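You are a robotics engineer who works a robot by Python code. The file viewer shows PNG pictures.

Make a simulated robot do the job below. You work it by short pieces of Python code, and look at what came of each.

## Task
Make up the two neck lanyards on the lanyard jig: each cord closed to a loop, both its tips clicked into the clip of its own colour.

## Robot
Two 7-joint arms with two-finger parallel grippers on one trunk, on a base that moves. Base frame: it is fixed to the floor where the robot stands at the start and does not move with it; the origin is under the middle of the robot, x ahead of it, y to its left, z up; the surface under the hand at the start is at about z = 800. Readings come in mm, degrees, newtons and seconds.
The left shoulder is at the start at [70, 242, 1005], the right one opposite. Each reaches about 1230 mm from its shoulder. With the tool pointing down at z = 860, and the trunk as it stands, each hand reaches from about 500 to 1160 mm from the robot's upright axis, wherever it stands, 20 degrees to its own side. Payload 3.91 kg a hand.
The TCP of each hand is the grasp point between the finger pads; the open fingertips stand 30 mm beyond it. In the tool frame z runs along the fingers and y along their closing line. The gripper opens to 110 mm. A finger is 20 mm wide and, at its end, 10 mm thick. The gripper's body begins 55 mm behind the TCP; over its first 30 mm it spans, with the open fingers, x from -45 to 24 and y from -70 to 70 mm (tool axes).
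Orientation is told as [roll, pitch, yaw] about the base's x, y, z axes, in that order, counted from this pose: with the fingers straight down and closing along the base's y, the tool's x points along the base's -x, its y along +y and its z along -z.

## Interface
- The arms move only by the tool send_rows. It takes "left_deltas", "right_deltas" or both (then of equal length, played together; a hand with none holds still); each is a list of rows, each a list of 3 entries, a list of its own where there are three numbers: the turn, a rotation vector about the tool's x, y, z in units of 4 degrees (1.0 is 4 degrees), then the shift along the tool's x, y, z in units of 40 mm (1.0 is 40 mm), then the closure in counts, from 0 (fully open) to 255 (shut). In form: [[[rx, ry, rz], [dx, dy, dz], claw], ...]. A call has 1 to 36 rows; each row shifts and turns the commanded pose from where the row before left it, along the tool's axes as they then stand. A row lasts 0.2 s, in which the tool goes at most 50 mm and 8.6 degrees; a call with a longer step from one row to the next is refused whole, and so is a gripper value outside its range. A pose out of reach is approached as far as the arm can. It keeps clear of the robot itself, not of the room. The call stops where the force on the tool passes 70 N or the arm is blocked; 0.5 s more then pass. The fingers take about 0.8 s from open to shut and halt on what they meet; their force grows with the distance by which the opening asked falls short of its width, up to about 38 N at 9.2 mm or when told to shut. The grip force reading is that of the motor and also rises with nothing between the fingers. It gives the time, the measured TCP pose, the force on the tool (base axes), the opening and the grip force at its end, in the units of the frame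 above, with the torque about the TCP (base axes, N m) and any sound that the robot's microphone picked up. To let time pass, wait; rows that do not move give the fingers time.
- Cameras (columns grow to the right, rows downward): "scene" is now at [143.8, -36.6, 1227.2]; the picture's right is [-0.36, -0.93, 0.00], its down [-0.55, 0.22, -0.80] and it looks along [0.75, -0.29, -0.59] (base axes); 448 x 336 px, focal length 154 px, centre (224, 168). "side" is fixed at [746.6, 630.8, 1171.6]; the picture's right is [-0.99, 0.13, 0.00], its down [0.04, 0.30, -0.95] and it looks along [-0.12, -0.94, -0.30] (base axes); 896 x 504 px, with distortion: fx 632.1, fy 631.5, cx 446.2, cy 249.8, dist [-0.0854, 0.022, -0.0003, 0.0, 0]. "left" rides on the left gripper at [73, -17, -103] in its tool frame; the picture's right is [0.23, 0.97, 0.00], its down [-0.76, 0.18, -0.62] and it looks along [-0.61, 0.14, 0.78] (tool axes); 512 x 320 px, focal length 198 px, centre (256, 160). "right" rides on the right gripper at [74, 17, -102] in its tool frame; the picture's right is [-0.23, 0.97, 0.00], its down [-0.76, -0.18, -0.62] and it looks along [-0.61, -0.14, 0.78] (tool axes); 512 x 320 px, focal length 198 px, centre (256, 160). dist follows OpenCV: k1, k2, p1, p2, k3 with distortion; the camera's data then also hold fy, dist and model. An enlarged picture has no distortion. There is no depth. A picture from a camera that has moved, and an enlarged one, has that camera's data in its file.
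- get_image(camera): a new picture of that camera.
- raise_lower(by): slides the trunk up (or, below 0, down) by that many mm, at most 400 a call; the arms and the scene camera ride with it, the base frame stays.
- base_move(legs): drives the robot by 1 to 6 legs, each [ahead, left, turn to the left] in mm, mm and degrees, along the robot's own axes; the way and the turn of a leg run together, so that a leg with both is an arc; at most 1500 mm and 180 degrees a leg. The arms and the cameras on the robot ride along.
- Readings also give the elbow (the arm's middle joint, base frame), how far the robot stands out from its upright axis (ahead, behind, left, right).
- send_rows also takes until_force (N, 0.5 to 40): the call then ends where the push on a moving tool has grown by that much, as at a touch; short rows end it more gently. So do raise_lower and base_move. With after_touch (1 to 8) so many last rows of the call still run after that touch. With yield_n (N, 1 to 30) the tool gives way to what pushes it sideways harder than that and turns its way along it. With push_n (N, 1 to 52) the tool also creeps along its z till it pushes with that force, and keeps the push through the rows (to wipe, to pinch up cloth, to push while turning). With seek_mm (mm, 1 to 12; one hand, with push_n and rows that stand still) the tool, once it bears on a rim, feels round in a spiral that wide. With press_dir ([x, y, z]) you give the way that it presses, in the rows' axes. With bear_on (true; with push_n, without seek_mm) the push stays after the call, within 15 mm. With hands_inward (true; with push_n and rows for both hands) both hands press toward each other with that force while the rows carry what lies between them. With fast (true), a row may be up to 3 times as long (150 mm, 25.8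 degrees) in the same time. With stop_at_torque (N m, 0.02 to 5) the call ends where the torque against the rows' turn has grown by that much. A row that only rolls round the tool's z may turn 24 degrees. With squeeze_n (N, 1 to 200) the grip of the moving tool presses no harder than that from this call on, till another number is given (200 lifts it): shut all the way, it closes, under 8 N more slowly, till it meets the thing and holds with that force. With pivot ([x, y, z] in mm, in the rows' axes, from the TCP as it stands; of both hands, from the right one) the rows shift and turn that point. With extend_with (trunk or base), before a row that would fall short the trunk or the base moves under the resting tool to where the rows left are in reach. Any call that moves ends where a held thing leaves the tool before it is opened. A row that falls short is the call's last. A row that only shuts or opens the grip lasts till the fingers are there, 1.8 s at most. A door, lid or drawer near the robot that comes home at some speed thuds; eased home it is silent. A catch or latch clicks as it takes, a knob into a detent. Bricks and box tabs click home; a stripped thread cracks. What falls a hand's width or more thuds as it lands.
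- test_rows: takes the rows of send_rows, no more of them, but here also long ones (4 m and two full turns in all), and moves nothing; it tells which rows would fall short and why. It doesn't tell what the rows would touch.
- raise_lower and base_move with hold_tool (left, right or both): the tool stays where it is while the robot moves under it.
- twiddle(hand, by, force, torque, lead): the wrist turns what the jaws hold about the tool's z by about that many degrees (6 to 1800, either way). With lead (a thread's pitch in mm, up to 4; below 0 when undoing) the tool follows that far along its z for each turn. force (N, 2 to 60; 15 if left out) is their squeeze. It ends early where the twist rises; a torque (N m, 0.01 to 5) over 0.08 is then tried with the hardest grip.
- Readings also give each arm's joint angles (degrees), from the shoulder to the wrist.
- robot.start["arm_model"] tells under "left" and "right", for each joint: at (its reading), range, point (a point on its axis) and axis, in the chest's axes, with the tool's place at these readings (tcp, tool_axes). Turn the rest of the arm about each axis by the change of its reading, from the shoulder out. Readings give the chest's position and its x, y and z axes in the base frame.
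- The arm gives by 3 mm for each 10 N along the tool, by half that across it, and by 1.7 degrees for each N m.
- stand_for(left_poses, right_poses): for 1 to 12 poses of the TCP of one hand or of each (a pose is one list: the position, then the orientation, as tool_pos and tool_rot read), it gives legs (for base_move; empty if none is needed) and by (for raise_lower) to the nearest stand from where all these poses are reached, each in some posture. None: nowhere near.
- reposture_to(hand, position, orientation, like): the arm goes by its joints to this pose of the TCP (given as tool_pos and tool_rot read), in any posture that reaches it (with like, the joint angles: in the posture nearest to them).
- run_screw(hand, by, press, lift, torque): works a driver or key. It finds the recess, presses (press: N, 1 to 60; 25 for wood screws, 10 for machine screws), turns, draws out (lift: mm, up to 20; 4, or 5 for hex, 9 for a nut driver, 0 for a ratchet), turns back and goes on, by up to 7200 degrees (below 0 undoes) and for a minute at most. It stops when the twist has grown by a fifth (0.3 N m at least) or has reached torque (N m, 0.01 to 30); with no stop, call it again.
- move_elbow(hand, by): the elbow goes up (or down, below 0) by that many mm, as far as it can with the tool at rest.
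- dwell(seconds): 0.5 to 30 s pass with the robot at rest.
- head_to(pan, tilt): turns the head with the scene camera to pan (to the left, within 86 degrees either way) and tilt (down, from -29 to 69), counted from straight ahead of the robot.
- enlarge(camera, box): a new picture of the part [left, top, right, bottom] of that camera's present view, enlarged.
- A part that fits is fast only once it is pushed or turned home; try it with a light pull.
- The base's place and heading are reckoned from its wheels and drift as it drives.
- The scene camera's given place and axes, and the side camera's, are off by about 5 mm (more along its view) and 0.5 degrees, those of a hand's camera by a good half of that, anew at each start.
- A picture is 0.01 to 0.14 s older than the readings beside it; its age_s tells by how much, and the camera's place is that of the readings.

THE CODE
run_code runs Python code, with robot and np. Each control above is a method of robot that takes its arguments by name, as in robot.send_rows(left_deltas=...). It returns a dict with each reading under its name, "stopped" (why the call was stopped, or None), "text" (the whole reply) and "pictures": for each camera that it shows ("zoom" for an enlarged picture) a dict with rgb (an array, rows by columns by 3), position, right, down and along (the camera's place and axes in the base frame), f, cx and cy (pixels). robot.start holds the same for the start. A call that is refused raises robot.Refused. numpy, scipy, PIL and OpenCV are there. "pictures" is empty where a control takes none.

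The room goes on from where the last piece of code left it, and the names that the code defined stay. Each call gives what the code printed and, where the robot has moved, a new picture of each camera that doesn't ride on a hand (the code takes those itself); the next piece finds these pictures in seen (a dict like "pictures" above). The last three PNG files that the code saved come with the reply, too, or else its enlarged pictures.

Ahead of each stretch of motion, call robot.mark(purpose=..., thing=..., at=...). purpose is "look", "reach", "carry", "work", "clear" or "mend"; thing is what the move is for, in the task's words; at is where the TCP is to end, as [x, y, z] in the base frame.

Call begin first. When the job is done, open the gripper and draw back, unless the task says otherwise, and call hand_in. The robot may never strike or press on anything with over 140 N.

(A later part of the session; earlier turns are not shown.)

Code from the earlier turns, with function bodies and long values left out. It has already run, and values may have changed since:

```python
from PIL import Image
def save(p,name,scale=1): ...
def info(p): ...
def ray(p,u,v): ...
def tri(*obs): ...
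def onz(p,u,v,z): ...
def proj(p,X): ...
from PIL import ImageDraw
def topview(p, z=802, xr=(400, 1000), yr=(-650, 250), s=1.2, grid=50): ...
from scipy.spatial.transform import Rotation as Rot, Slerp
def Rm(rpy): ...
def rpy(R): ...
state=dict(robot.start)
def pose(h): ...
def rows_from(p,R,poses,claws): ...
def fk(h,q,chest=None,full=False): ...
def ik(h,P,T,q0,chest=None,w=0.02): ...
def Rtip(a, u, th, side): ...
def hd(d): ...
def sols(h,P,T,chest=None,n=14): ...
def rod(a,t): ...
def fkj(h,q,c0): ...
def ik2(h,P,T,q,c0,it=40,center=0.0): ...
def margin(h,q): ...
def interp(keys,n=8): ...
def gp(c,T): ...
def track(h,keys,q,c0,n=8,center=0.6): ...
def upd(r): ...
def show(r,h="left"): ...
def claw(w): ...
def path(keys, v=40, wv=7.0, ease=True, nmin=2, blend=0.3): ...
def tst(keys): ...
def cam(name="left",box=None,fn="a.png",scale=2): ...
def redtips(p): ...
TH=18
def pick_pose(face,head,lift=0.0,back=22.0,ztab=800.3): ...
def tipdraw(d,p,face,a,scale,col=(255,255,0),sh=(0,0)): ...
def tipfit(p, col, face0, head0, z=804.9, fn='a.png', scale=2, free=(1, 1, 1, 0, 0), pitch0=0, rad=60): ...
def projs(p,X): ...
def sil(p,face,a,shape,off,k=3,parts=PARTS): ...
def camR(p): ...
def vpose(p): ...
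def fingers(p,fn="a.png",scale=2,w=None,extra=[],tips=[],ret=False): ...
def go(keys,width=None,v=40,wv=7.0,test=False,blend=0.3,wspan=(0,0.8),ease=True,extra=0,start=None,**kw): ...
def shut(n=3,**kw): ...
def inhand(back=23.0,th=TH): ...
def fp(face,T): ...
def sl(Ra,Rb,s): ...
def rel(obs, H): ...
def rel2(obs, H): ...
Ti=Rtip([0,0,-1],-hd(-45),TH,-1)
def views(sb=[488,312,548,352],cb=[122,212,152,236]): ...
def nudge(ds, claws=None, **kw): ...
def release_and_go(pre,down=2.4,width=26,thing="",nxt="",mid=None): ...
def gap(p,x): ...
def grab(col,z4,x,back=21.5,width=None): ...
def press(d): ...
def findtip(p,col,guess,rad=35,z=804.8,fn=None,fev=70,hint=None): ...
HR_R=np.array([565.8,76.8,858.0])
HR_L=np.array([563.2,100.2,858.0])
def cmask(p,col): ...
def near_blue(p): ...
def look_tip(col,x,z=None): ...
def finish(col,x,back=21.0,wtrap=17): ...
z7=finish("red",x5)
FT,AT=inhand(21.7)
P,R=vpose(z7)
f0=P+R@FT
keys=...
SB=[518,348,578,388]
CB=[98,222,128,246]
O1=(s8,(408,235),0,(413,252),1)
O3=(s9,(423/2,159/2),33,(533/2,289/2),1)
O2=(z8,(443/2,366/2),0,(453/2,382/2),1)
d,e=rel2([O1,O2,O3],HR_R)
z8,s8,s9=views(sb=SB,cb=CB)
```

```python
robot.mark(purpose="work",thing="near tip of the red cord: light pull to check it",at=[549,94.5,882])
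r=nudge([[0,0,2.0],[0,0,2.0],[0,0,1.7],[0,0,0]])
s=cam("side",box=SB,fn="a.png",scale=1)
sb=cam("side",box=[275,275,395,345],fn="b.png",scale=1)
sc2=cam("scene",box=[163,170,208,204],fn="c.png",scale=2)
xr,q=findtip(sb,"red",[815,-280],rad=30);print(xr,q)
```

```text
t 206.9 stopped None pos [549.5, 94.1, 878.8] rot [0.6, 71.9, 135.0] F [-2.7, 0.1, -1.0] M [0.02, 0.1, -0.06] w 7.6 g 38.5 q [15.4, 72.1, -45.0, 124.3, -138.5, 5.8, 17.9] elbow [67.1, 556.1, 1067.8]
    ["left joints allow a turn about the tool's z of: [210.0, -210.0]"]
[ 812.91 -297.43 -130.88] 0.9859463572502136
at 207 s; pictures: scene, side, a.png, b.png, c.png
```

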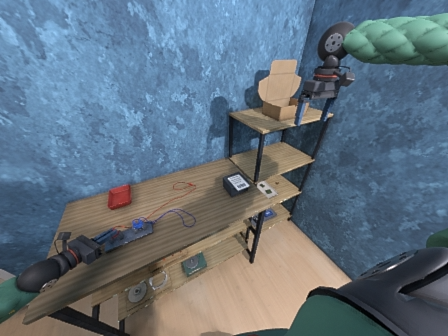

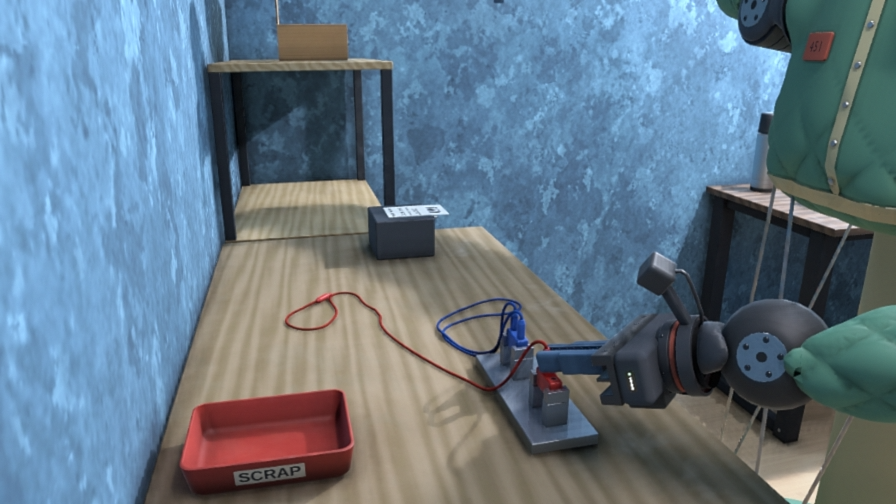

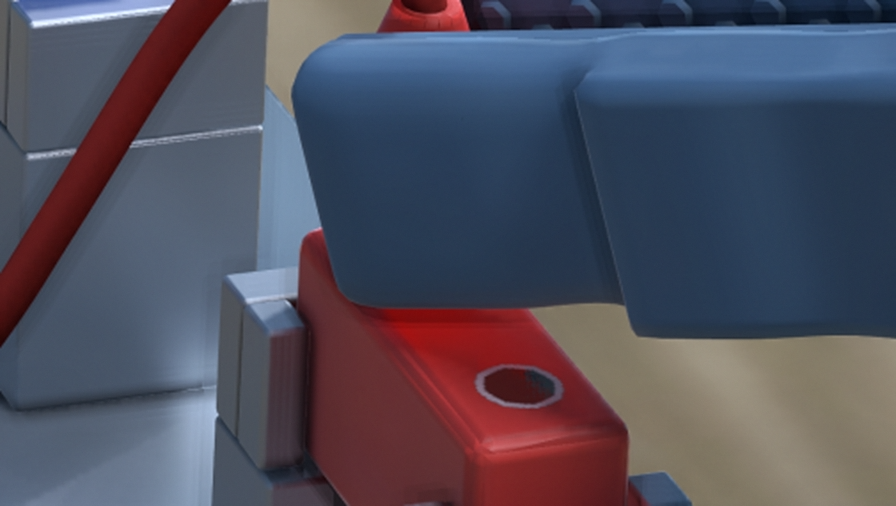

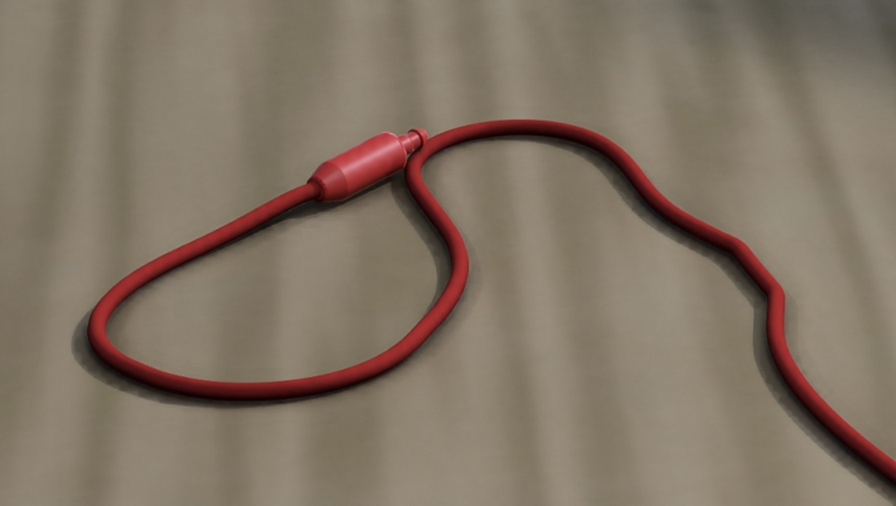

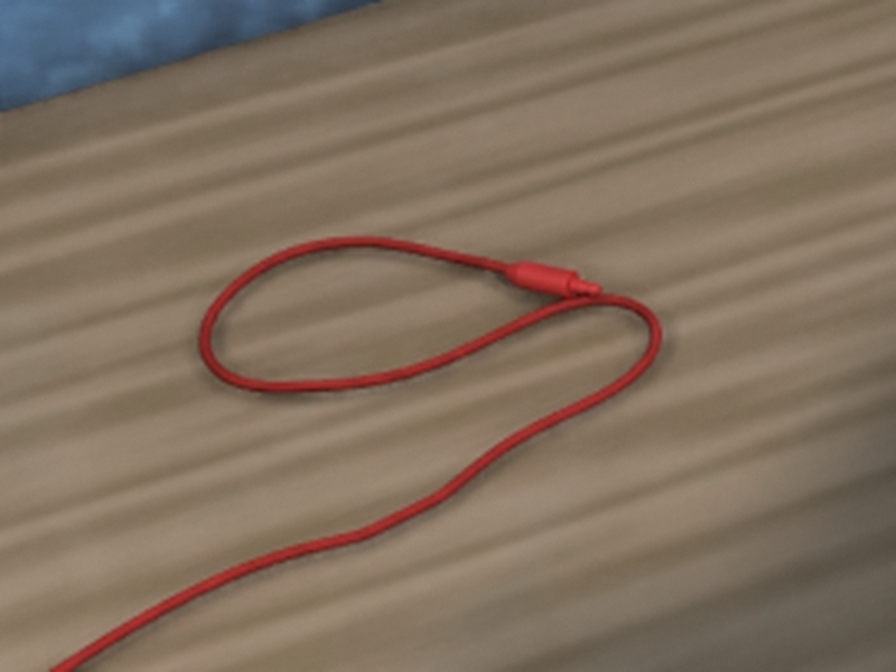

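```python
pre=pick_pose(xr[:2]+[-5,3],xr[2],lift=28)
P,R=pose("left")
tst([(P+[-15,15,60],R),(np.array([690,-90,965]),sl(R,pre[1],0.7)),pre,pick_pose(xr[:2]+[-5,3],xr[2]),fp([790,-130,900],sl(pre[1],Ti,0.3)),fp([710,30,910],sl(pre[1],Ti,0.65)),fp(HR_L,Ti)])
r=release_and_go(pre,down=1.0,thing="near tip of the red cord",nxt="far tip of the red cord",mid=[690,-80,945],width=20)
z4=cam(box=[185,60,325,160],fn=None);x,q=findtip(z4,"red",xr[:2]-10*hd(xr[2])[:2],hint=xr[2]);print(x,q);fingers(z4,"a.png",2,tips=[(np.r_[x[:2],804.8],hd(x[2]))])
s=cam("side",box=[505,325,585,400],fn="b.png",scale=1)
```

```text
every row is in reach
t 208.2 stopped None pos [547.6, 93.6, 880.4] rot [0.7, 72.1, 135.7] F [-0.2, -0.3, -0.1] M [0.04, -0.01, 0.05] w 16.8 g 0.0 q [13.9, 71.5, -43.3, 124.4, -139.3, 6.3, 18.3] elbow [62.4, 554.0, 1059.2]
    ["left joints allow a turn about the tool's z of: [210.0, -210.0]"]
22 rows every row is in reach
t 213.0 stopped None pos [820.6, -277.2, 864.2] rot [0.0, -18.1, -130.9] F [0.0, 0.2, -0.1] M [0.02, 0.0, 0.0] w 19.0 g 0.0 q [57.3, 4.9, -48.7, 62.6, -118.9, 101.5, 92.7] elbow [456.2, 66.8, 972.9]
    ["left joints allow a turn about the tool's z of: [260.0, -100.0]"]
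   target [ 822.1 -278.   859.9] [   0.    -18.   -130.88] 22 rows
[ 804.78 -295.32 -131.22] 0.997808039188385
at 213 s; pictures: scene, side, a.png, b.png
```

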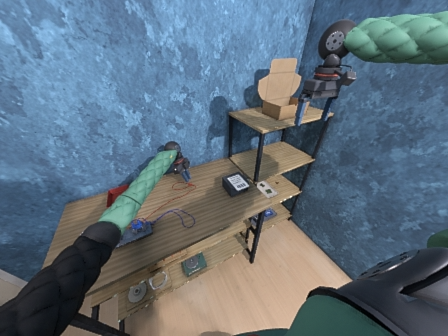

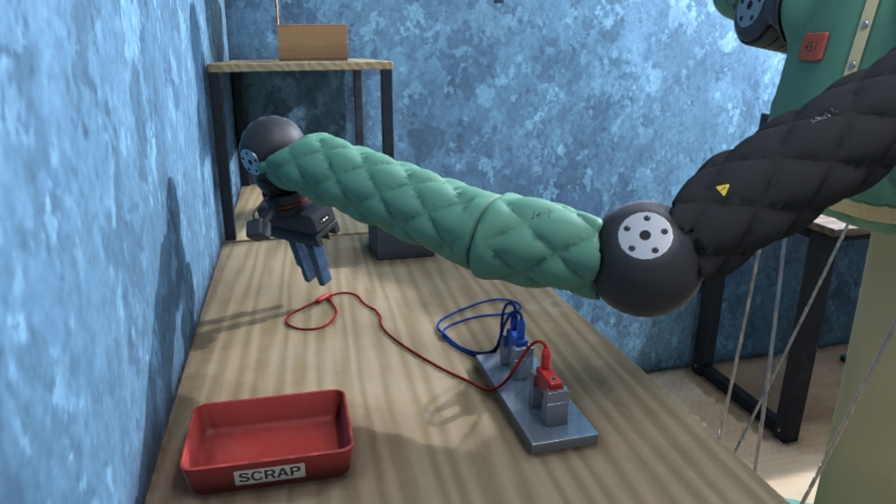

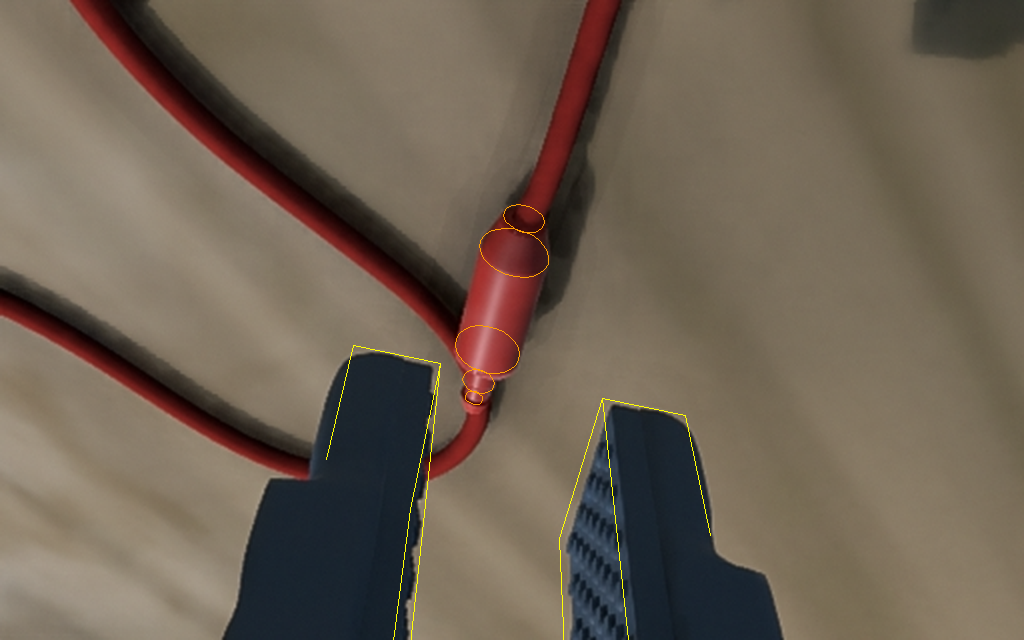

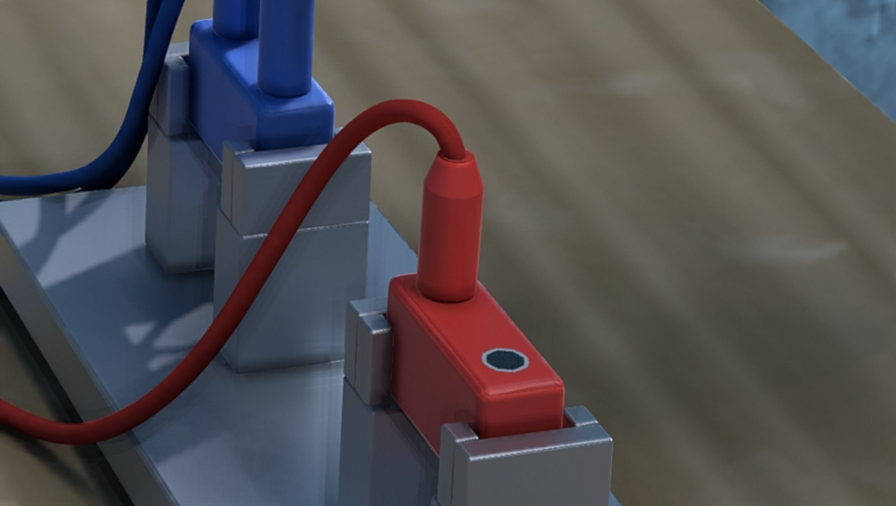

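```python
a=hd(x[2]);l=hd(x[2]+90)
for u,v in((455,345),(430,315),(400,288),(350,250),(300,212),(250,172),(478,430),(445,465)):
    Q=onz(z4,u/2,v/2,802)-np.r_[x[:2],0];print((u,v),round(Q@a,1),round(Q@l,1))
print(vpose(z4)[0],state["chest position"])
c0=np.array(state["chest position"]);q=np.array(state["left_joint angles"],float)
pp=pick_pose(x[:2],x[2]);P,R=pose("left")
K=[(P,R),pp,fp([815,-280,860],sl(pp[1],Ti,0.05)),fp([790,-130,905],sl(pp[1],Ti,0.3)),fp([710,30,910],sl(pp[1],Ti,0.65)),fp([600,108,897],sl(pp[1],Ti,0.95)),fp(HR_L+[0,0,17],Ti)]
for i,(Pk,Tk) in enumerate(interp(K,4)):
    q,e,pts=ik2("left",Pk,Tk,q,c0)
    E,W=pts[3],pts[5];best=999
    for X in([575,-7,895],[566,77,895]):
        t=np.clip((X-E)@(W-E)/((W-E)@(W-E)),0,1);best=min(best,np.linalg.norm(E+t*(W-E)-X))
    if i%2: print(q.round(),E.round(),round(best),round(e,1))
```

```text
(455, 345) 3.3 -4.2
(430, 315) -1.2 -8.6
(400, 288) -4.8 -13.4
(350, 250) -9.4 -20.9
(300, 212) -13.7 -27.9
(250, 172) -18.1 -34.6
(478, 430) 19.7 2.5
(445, 465) 29.3 -1.1
[ 820.97 -279.61  864.26] [-73.3, -197.5, 1244.4]
[  57.    4.  -49.   60. -119.  100.   91.] [456.  58. 970.] 92 0.0
[  56.    4.  -50.   59. -120.   99.   90.] [453.  56. 966.] 85 0.0
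[  57.    5.  -50.   61. -120.  100.   89.] [458.  67. 974.] 98 0.0
[  59.    6.  -50.   64. -120.  100.   88.] [463.  77. 984.] 112 0.0
[  56.   16.  -50.   79. -123.   97.   81.] [441. 169. 971.] 114 0.0
[  54.   25.  -50.   91. -125.   92.   71.] [408. 255. 970.] 143 0.0
[  47.   38.  -48.  105. -128.   78.   58.] [329. 362. 962.] 169 0.0
[  38.   52.  -44.  115. -129.   58.   43.] [230. 456. 982.] 183 0.0
[  28.   63.  -42.  121. -129.   37.   30.] [ 142.  517. 1020.] 180 0.0
[  23.   75.  -47.  123. -123.   11.   13.] [  79.  562. 1099.] 225 0.0
[  20.   75.  -47.  124. -126.    7.   12.] [  69.  564. 1101.] 229 0.0
[  16.   76.  -46.  124. -129.    3.   11.] [  59.  566. 1100.] 235 0.0
at 213 s; pictures: none, as the robot has not moved
```

```python
z4,x,q,_=look_tip("red",x);print(x,q);assert q>0.9
robot.mark(purpose="reach",thing="far tip of the red cord",at=[float(v) for v in pick_pose(x[:2],x[2])[0]])
r=go([pick_pose(x[:2],x[2],lift=5,back=21.5)],v=14,start=vpose(z4),width=17)
z7=finish("red",x,back=21.5,wtrap=17)
s=cam("side",box=[295,272,365,317],fn="c.png",scale=1)
```

```text
[ 804.65 -295.4  -131.25] 0.9984062910079956
t 214.2 stopped None pos [819.4, -279.1, 835.5] rot [-0.1, -18.1, -131.3] F [0.0, -0.3, 0.6] M [-0.03, 0.04, 0.01] w 17.0 g 0.0 q [56.3, 4.8, -49.8, 61.3, -119.3, 99.7, 91.3] elbow [455.6, 67.9, 963.4]
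    ["left joints allow a turn about the tool's z of: [260.0, -100.0]"]
   target [ 818.7 -279.4  836.9] [   0.    -18.   -131.25] 4 rows
[ 803.75 -293.74 -131.72] 0.9773629903793335 (19.842555492361267, -0.6060487684532099, -0.28702531459333613, 804.5947186460593)
t 215.7 stopped stopped in row 5 (left hand): the force on the tool changed by as much as was asked; the commanded pose now lies on the row's line, as far along as the tool got pos [819.6, -276.1, 831.9] rot [-0.1, -18.1, -131.3] F [0.2, 0.5, 1.0] M [0.0, 0.02, -0.02] w 17.0 g 0.0 q [56.1, 5.0, -49.9, 61.2, -119.3, 99.4, 91.1] elbow [452.6, 68.4, 962.9]
    ["left joints allow a turn about the tool's z of: [260.0, -100.0]", "stopped in row 5 (left hand): the force on the tool changed by as much as was asked; the commanded pose now lies on the row's line, as far along as the tool got"]
[ 803.72 -294.34 -132.32] 0.9761096239089966 (22.576771715959705, 0.9211923019424569, -0.9369340969781206, 799.8773238476417)
t 216.6 stopped None pos [819.2, -278.2, 831.3] rot [-0.2, -18.1, -131.4] F [0.7, 1.5, 3.0] M [0.02, 0.02, -0.02] w 7.5 g 37.6 q [56.2, 4.9, -50.0, 61.0, -119.3, 99.4, 91.2] elbow [447.2, 67.6, 963.5]
    ["left joints allow a turn about the tool's z of: [260.0, -100.0]"]
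at 217 s; pictures: scene, side, a.png, b.png, c.png
```

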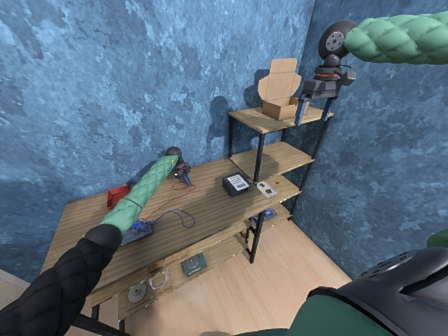

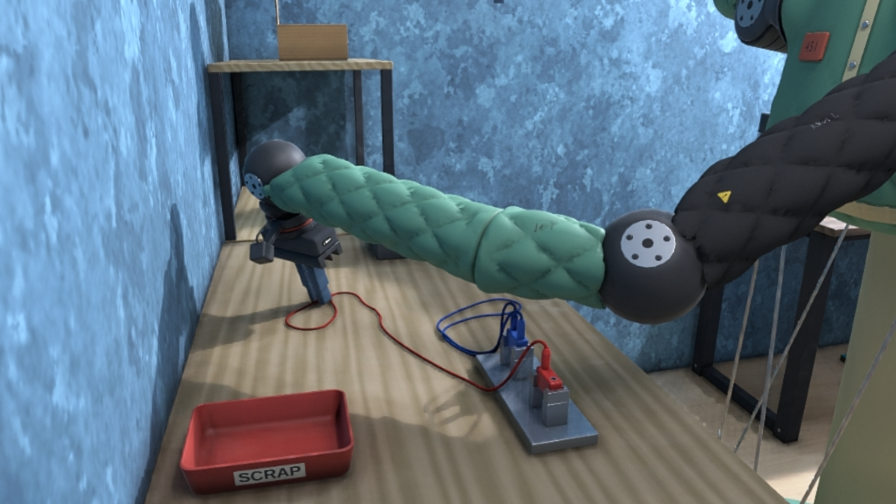

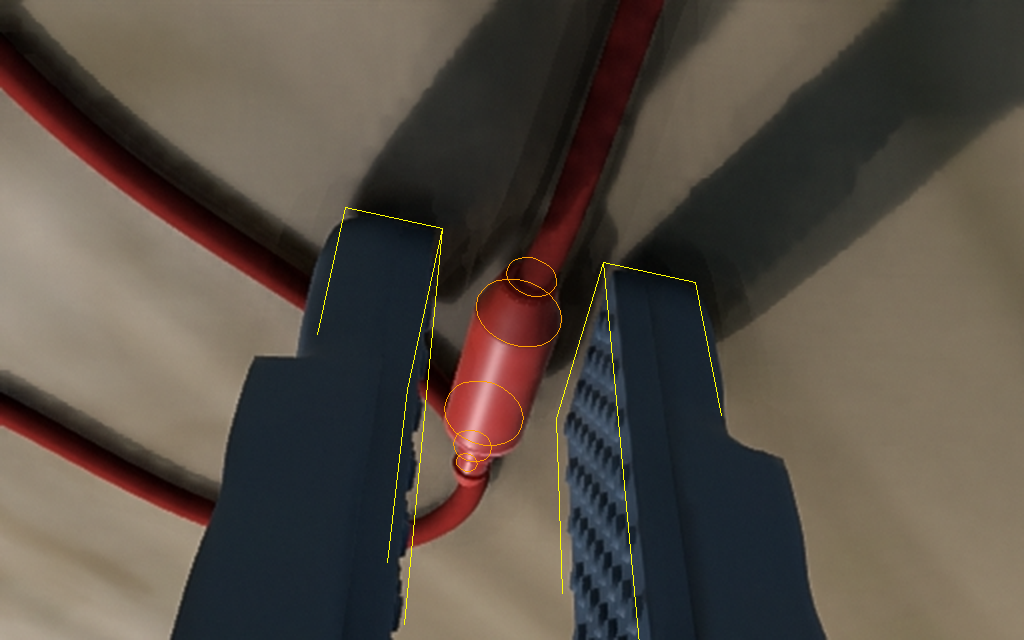

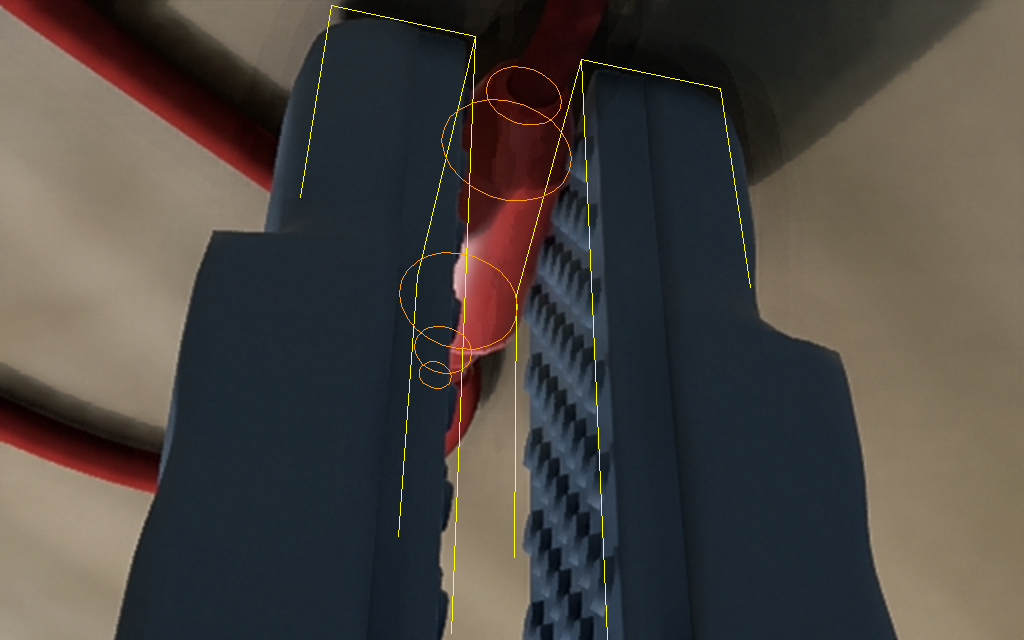

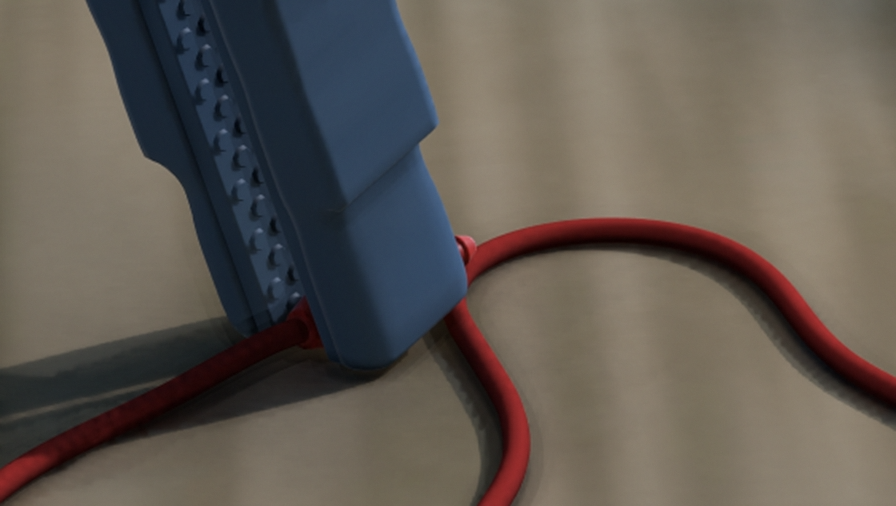

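```python
FT,AT=inhand(23.0);P,R=vpose(z7);f0=P+R@FT;Rg=R.copy()
robot.mark(purpose="carry",thing="far tip of the red cord",at=[float(v) for v in fp(HR_L,Ti)[0]])
r=go([fp(f0+[4,12,50],sl(R,Ti,0.05))],start=(P,R),v=25)
s=cam("side",box=[275,245,385,340],fn="a.png",scale=1)
z7=cam(box=[215,115,295,175],fn=None);P,R=vpose(z7);fingers(z7,"b.png",2,tips=[(P+R@FT,R@AT)])
```

```text
t 217.9 stopped None pos [821.3, -267.3, 882.7] rot [3.7, -14.4, -135.8] F [0.2, -0.2, 0.5] M [0.01, 0.03, 0.01] w 7.5 g 37.8 q [57.8, 7.4, -50.4, 67.0, -119.5, 100.2, 90.1] elbow [460.8, 89.4, 977.2]
    ["left joints allow a turn about the tool's z of: [260.0, -100.0]"]
   target [ 819.4 -268.6  883.6] [   3.4   -14.4  -135.91] 5 rows
at 218 s; pictures: scene, side, a.png, b.png
```

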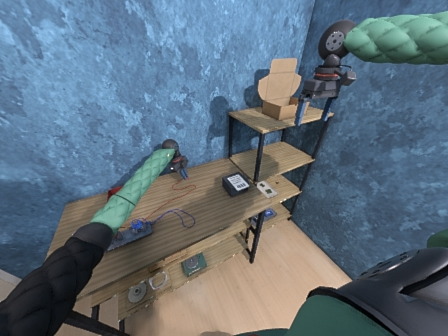

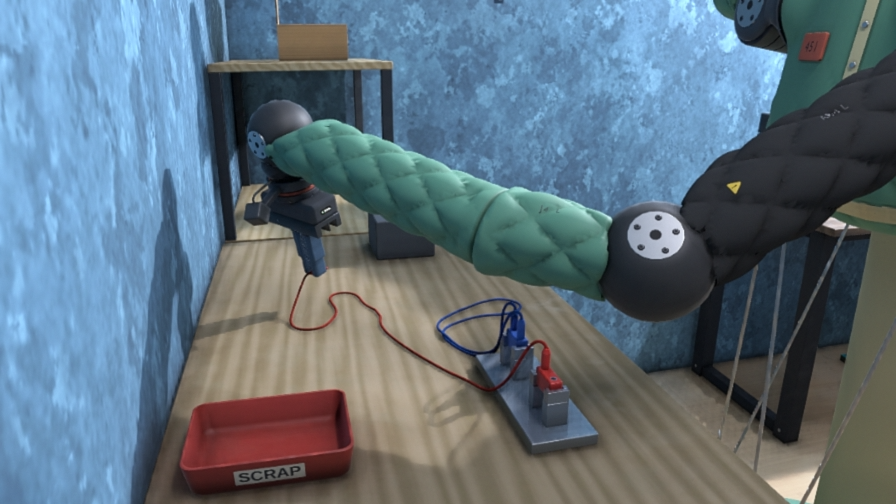

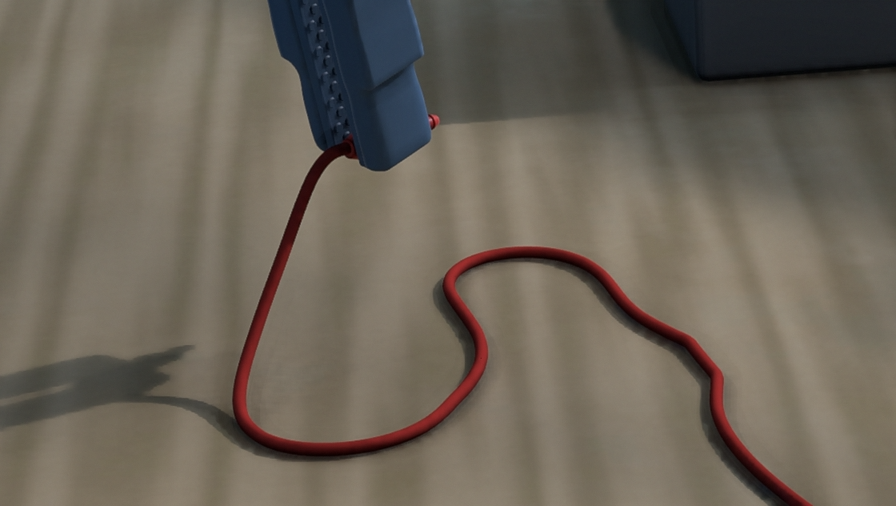

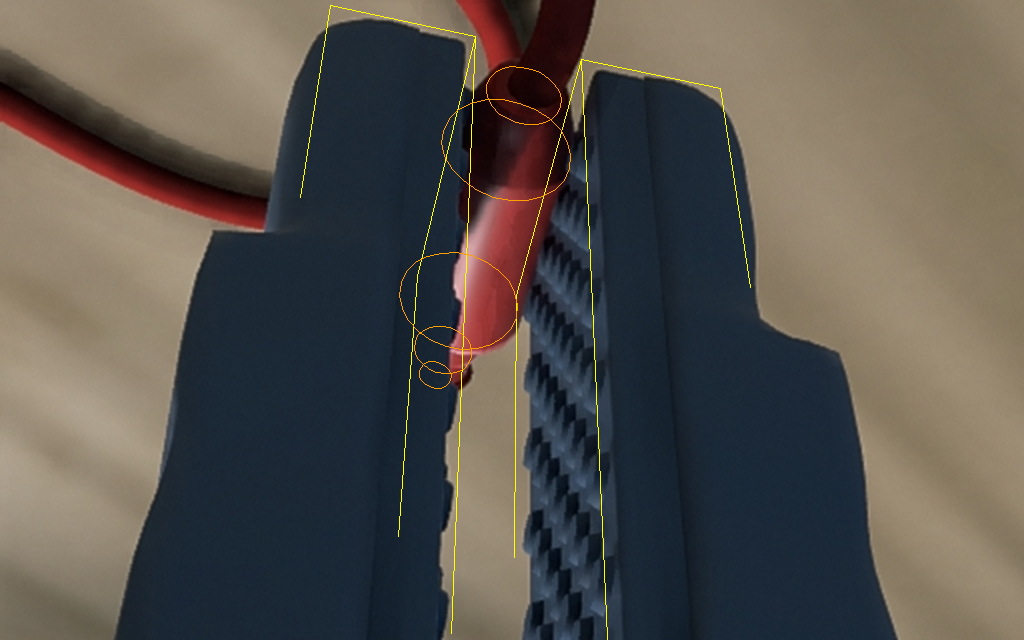

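```python
Ti=Rtip([0,0,-1],-hd(-43),TH,-1);HR_L=np.array([564.2,99.5,857.5])
keys=[fp([800,-140,900],sl(R,Ti,0.25)),fp([715,35,908],sl(R,Ti,0.62)),fp([595,112,895],sl(R,Ti,0.95)),fp(HR_L+[-0.5,-1.5,18],Ti)]
go(keys,test=True,start=(P,R),v=32,wv=7)
r=go(keys,start=(P,R),v=32,wv=7)
SB=[522,352,582,392];CB=[96,222,126,246]
z8,s8,s9=views(sb=SB,cb=CB)
```

```text
20 rows every row is in reach
t 222.4 stopped None pos [547.8, 118.6, 900.7] rot [0.4, 72.0, 137.1] F [-1.1, 0.1, -0.2] M [0.01, 0.03, 0.0] w 7.5 g 38.2 q [10.9, 74.4, -38.9, 125.2, -138.0, 5.8, 19.5] elbow [49.4, 567.3, 1088.9]
    ["left joints allow a turn about the tool's z of: [220.0, -220.0]"]
   target [543.9 116.5 898.3] [  0.  72. 137.] 20 rows
face [568.32 102.88 875.77] [  0.78  71.98 137.38] axis [  -0.31   -0.29 -100.  ]
at 223 s; pictures: scene, side, a.png, b.png, c.png
```

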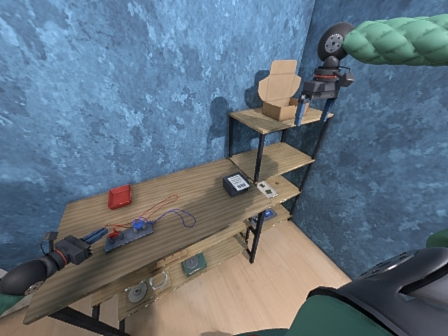

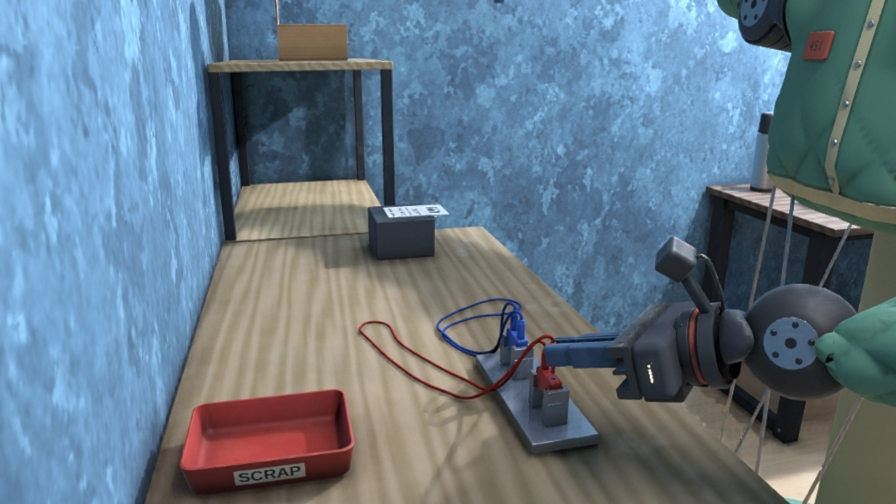

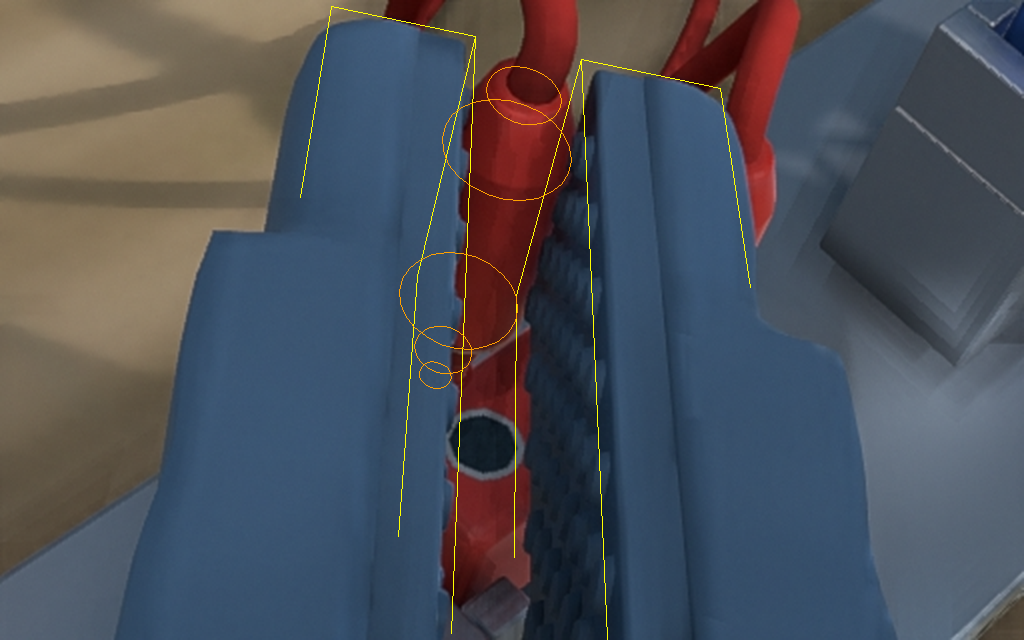

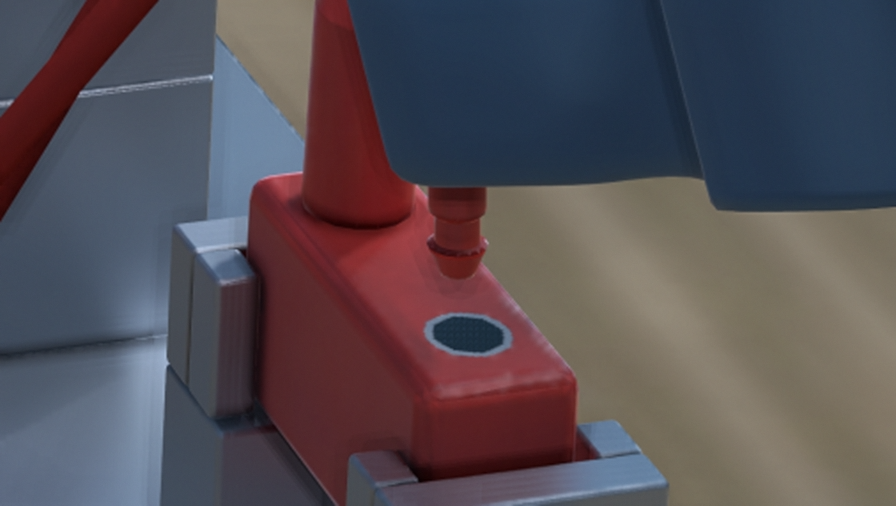

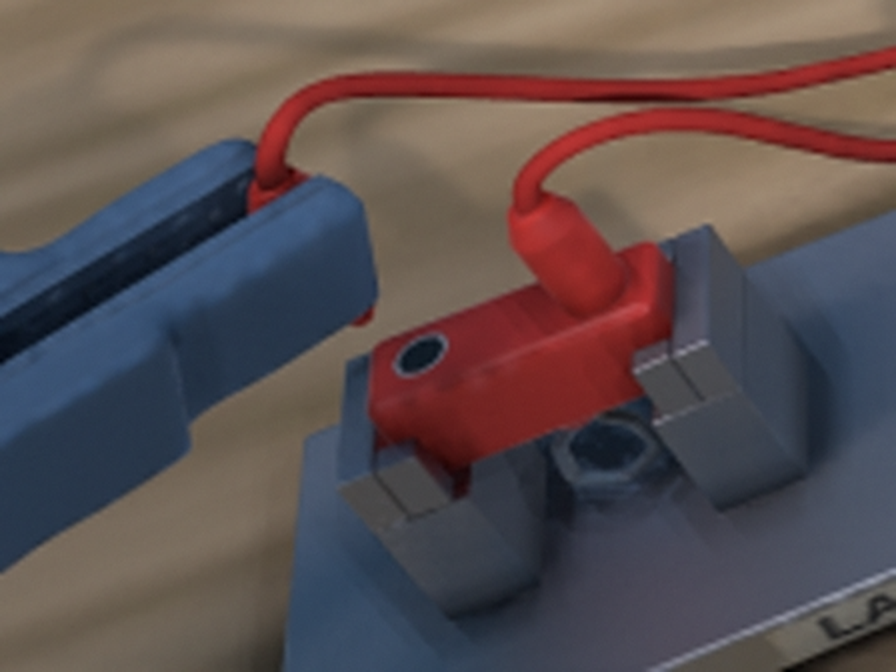

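```python
O1=(s8,(458,270),0,(468,335),1);O3=(s9,(361/2,316/2),0,(421/2,355/2),1);O2=(z8,(440/2,383/2),0,(485/2,444/2),1);O4=(s9,(272/2,182/2),33,(421/2,355/2),1)
for o in([O1,O2],[O1,O3],[O1,O4],[O1,O2,O3]): print(rel2(o,HR_L))
P,R=vpose(z8);im=Image.fromarray(s8["rgb"].astype(np.uint8)).resize((896*3,506*3),Image.LANCZOS);dr=ImageDraw.Draw(im)
o,dd=ray(s8,458,270);pin=o+dd*((HR_L+[0,0,9]-o)@dd)
for deg,col in((0,(255,255,0)),(3,(0,255,0)),(6,(0,255,255))):
    a=R@inhand(23,TH-deg)[1]
    for sg in(1,-1): dr.line([tuple((proj(s8,pin-k*a+sg*2.25*np.array(s8["right"]))+0.5)*3) for k in(0,12)],fill=col)
im.crop((1150,480,1600,900)).resize((900,840),Image.LANCZOS).save("a.png")
```

```text
(array([2.83, 4.8 , 8.73]), [array([ 0.09, -0.08,  0.08]), array([-0.09,  0.08, -0.08])])
(array([2.91, 5.02, 8.82]), [array([ 0.11, -0.07,  0.06]), array([-0.11,  0.07, -0.06])])
(array([3.13, 3.94, 8.64]), [array([ 0.58, -0.37,  0.32]), array([-0.58,  0.37, -0.32])])
(array([2.87, 4.91, 8.87]), [array([ 0.08, -0.11,  0.14]), array([ 0.01,  0.11, -0.06]), array([-0.09, -0.  , -0.08])])
at 223 s; pictures: a.png
```

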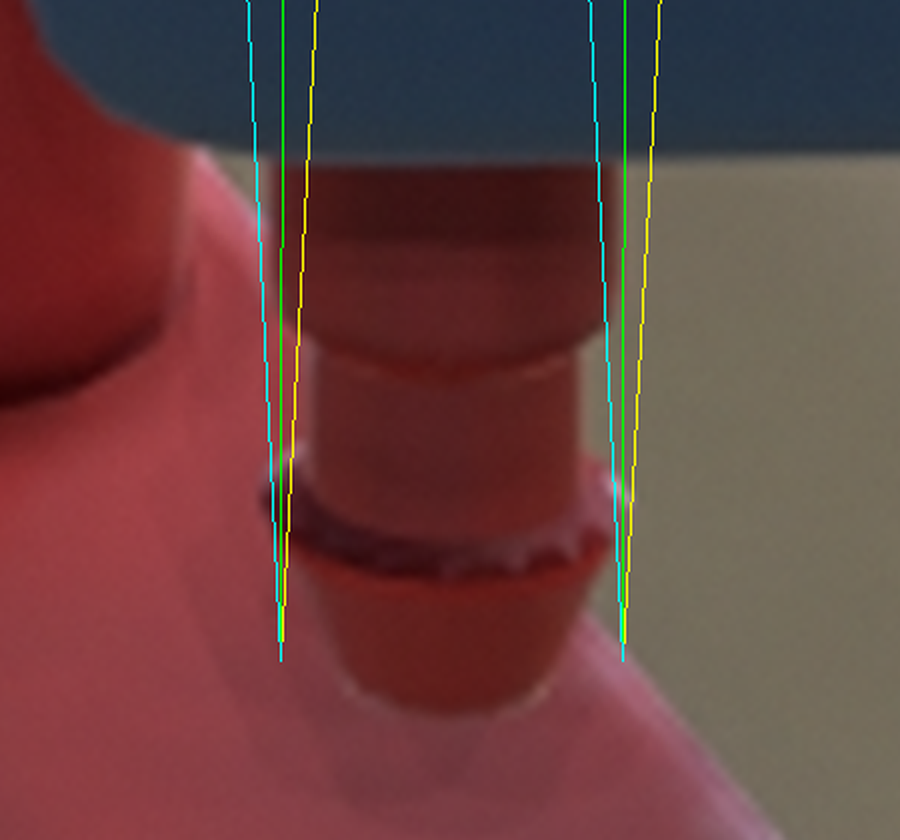

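```python
d=np.array([2.87,4.9,8.85]);AT=inhand(23,TH-2.8)[1];FT=inhand(23)[0]+np.array([-0.2,0,-0.6])
P,R=vpose(z8);PT=FT+10*AT;Ta=Rot.from_rotvec(np.cross(R@AT,[0,0,-1])).as_matrix()@R
tgt=P+R@PT-d+[0,0,2.6]
r=go([(tgt-Ta@PT,Ta)],start=(P,R),v=5,wv=3,extra=1)
z8,s8,s9=views(sb=SB,cb=CB)
```

```text
t 224.5 stopped None pos [544.9, 115.4, 894.0] rot [0.4, 74.7, 137.1] F [-0.2, -0.5, 0.2] M [-0.02, -0.04, 0.05] w 7.5 g 37.8 q [5.9, 72.3, -34.6, 124.9, -140.1, 3.8, 19.1] elbow [41.5, 558.2, 1066.5]
    ["left joints allow a turn about the tool's z of: [210.0, -210.0]"]
   target [544.6 117.7 891. ] [  0.    74.8  136.63] 5 rows
face [563.95  97.34 870.18] [  0.91  74.83 137.53] axis [  -0.24   -0.34 -100.  ]
at 225 s; pictures: scene, side, a.png, b.png, c.png
```

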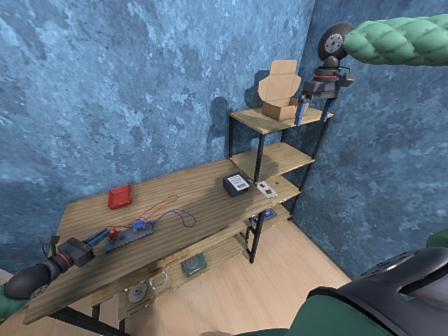

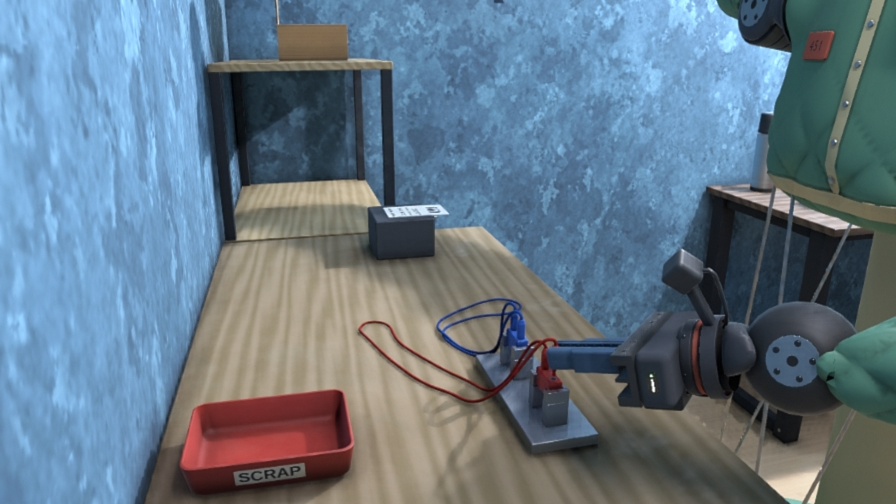

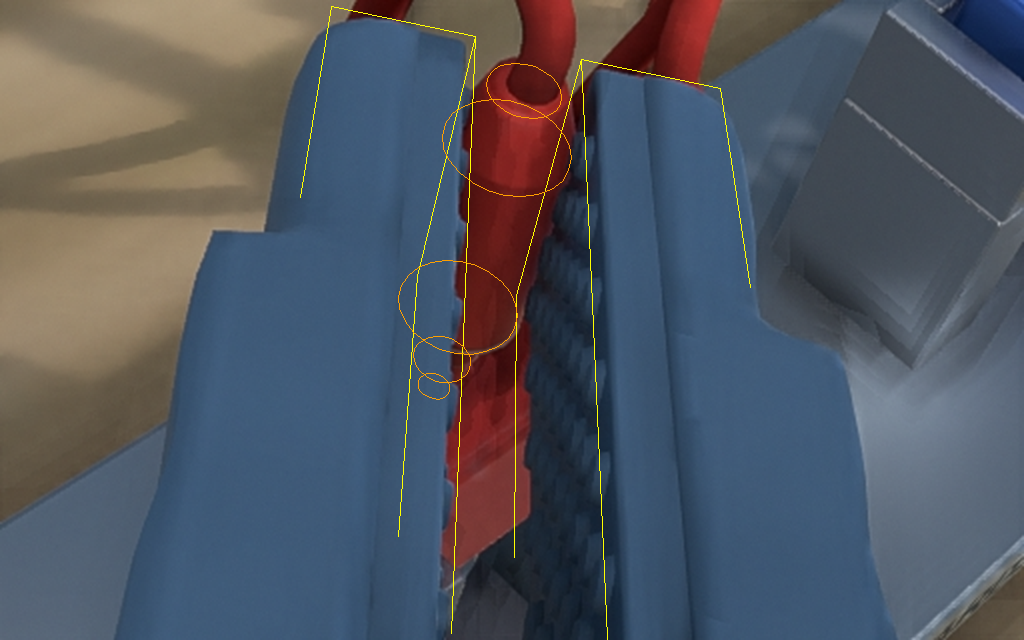

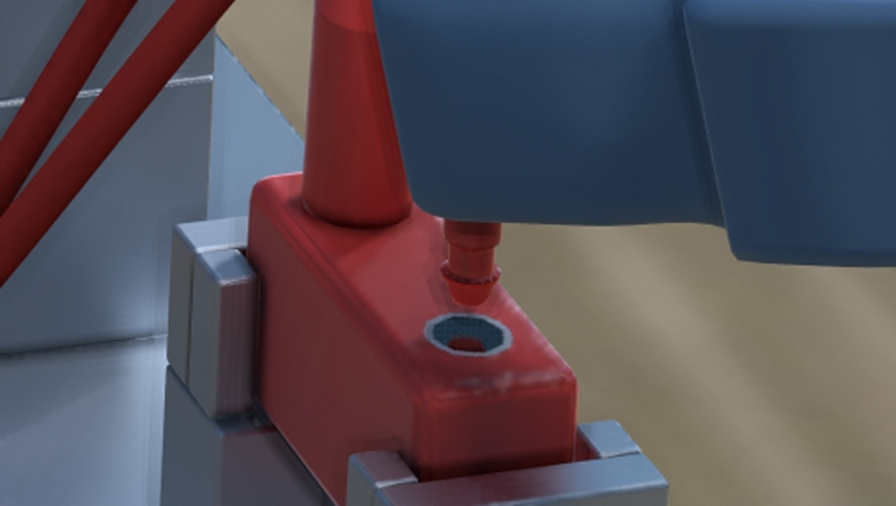

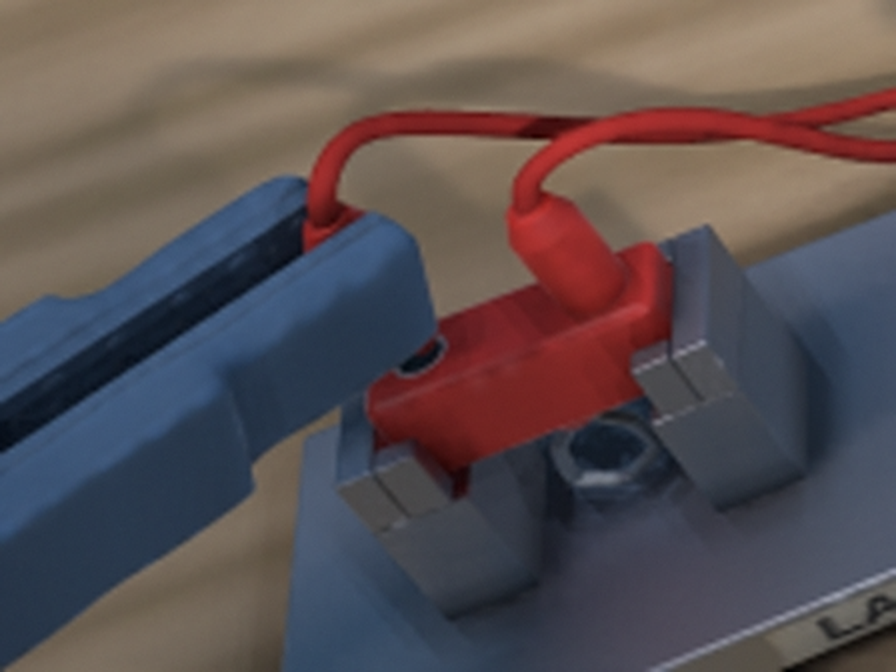

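```python
O1=(s8,(470,297),0,(468,335),1);O4=(s9,(324/2,221/2),33,(421/2,355/2),1)
d,e=rel2([O1,O4],HR_L);print(d,e)
assert np.hypot(d[0],d[1])<2.5
robot.mark(purpose="work",thing="far tip of the red cord: click it into the red clip",at=[545,116,881])
r=press(d)
z8,s8,s9=views(sb=SB,cb=CB)
```

```text
[-0.49 -1.29  2.59] [array([-0.06,  0.04, -0.03]), array([ 0.06, -0.04,  0.03])]
t 227.2 stopped None pos [544.2, 116.4, 881.0] rot [-0.4, 75.4, 136.4] F [-0.4, 3.5, 15.1] M [-0.17, -0.3, 0.07] w 7.6 g 37.9 q [5.0, 71.2, -34.8, 123.6, -140.4, 2.3, 17.8] elbow [39.3, 554.8, 1055.9]
    ["left joints allow a turn about the tool's z of: [210.0, -210.0]", 'heard: snap']
face [565.48  99.29 857.72] [ -0.53  75.6  136.22] axis [  1.18  -0.8  -99.99]
at 227 s; pictures: scene, side, a.png, b.png, c.png
```

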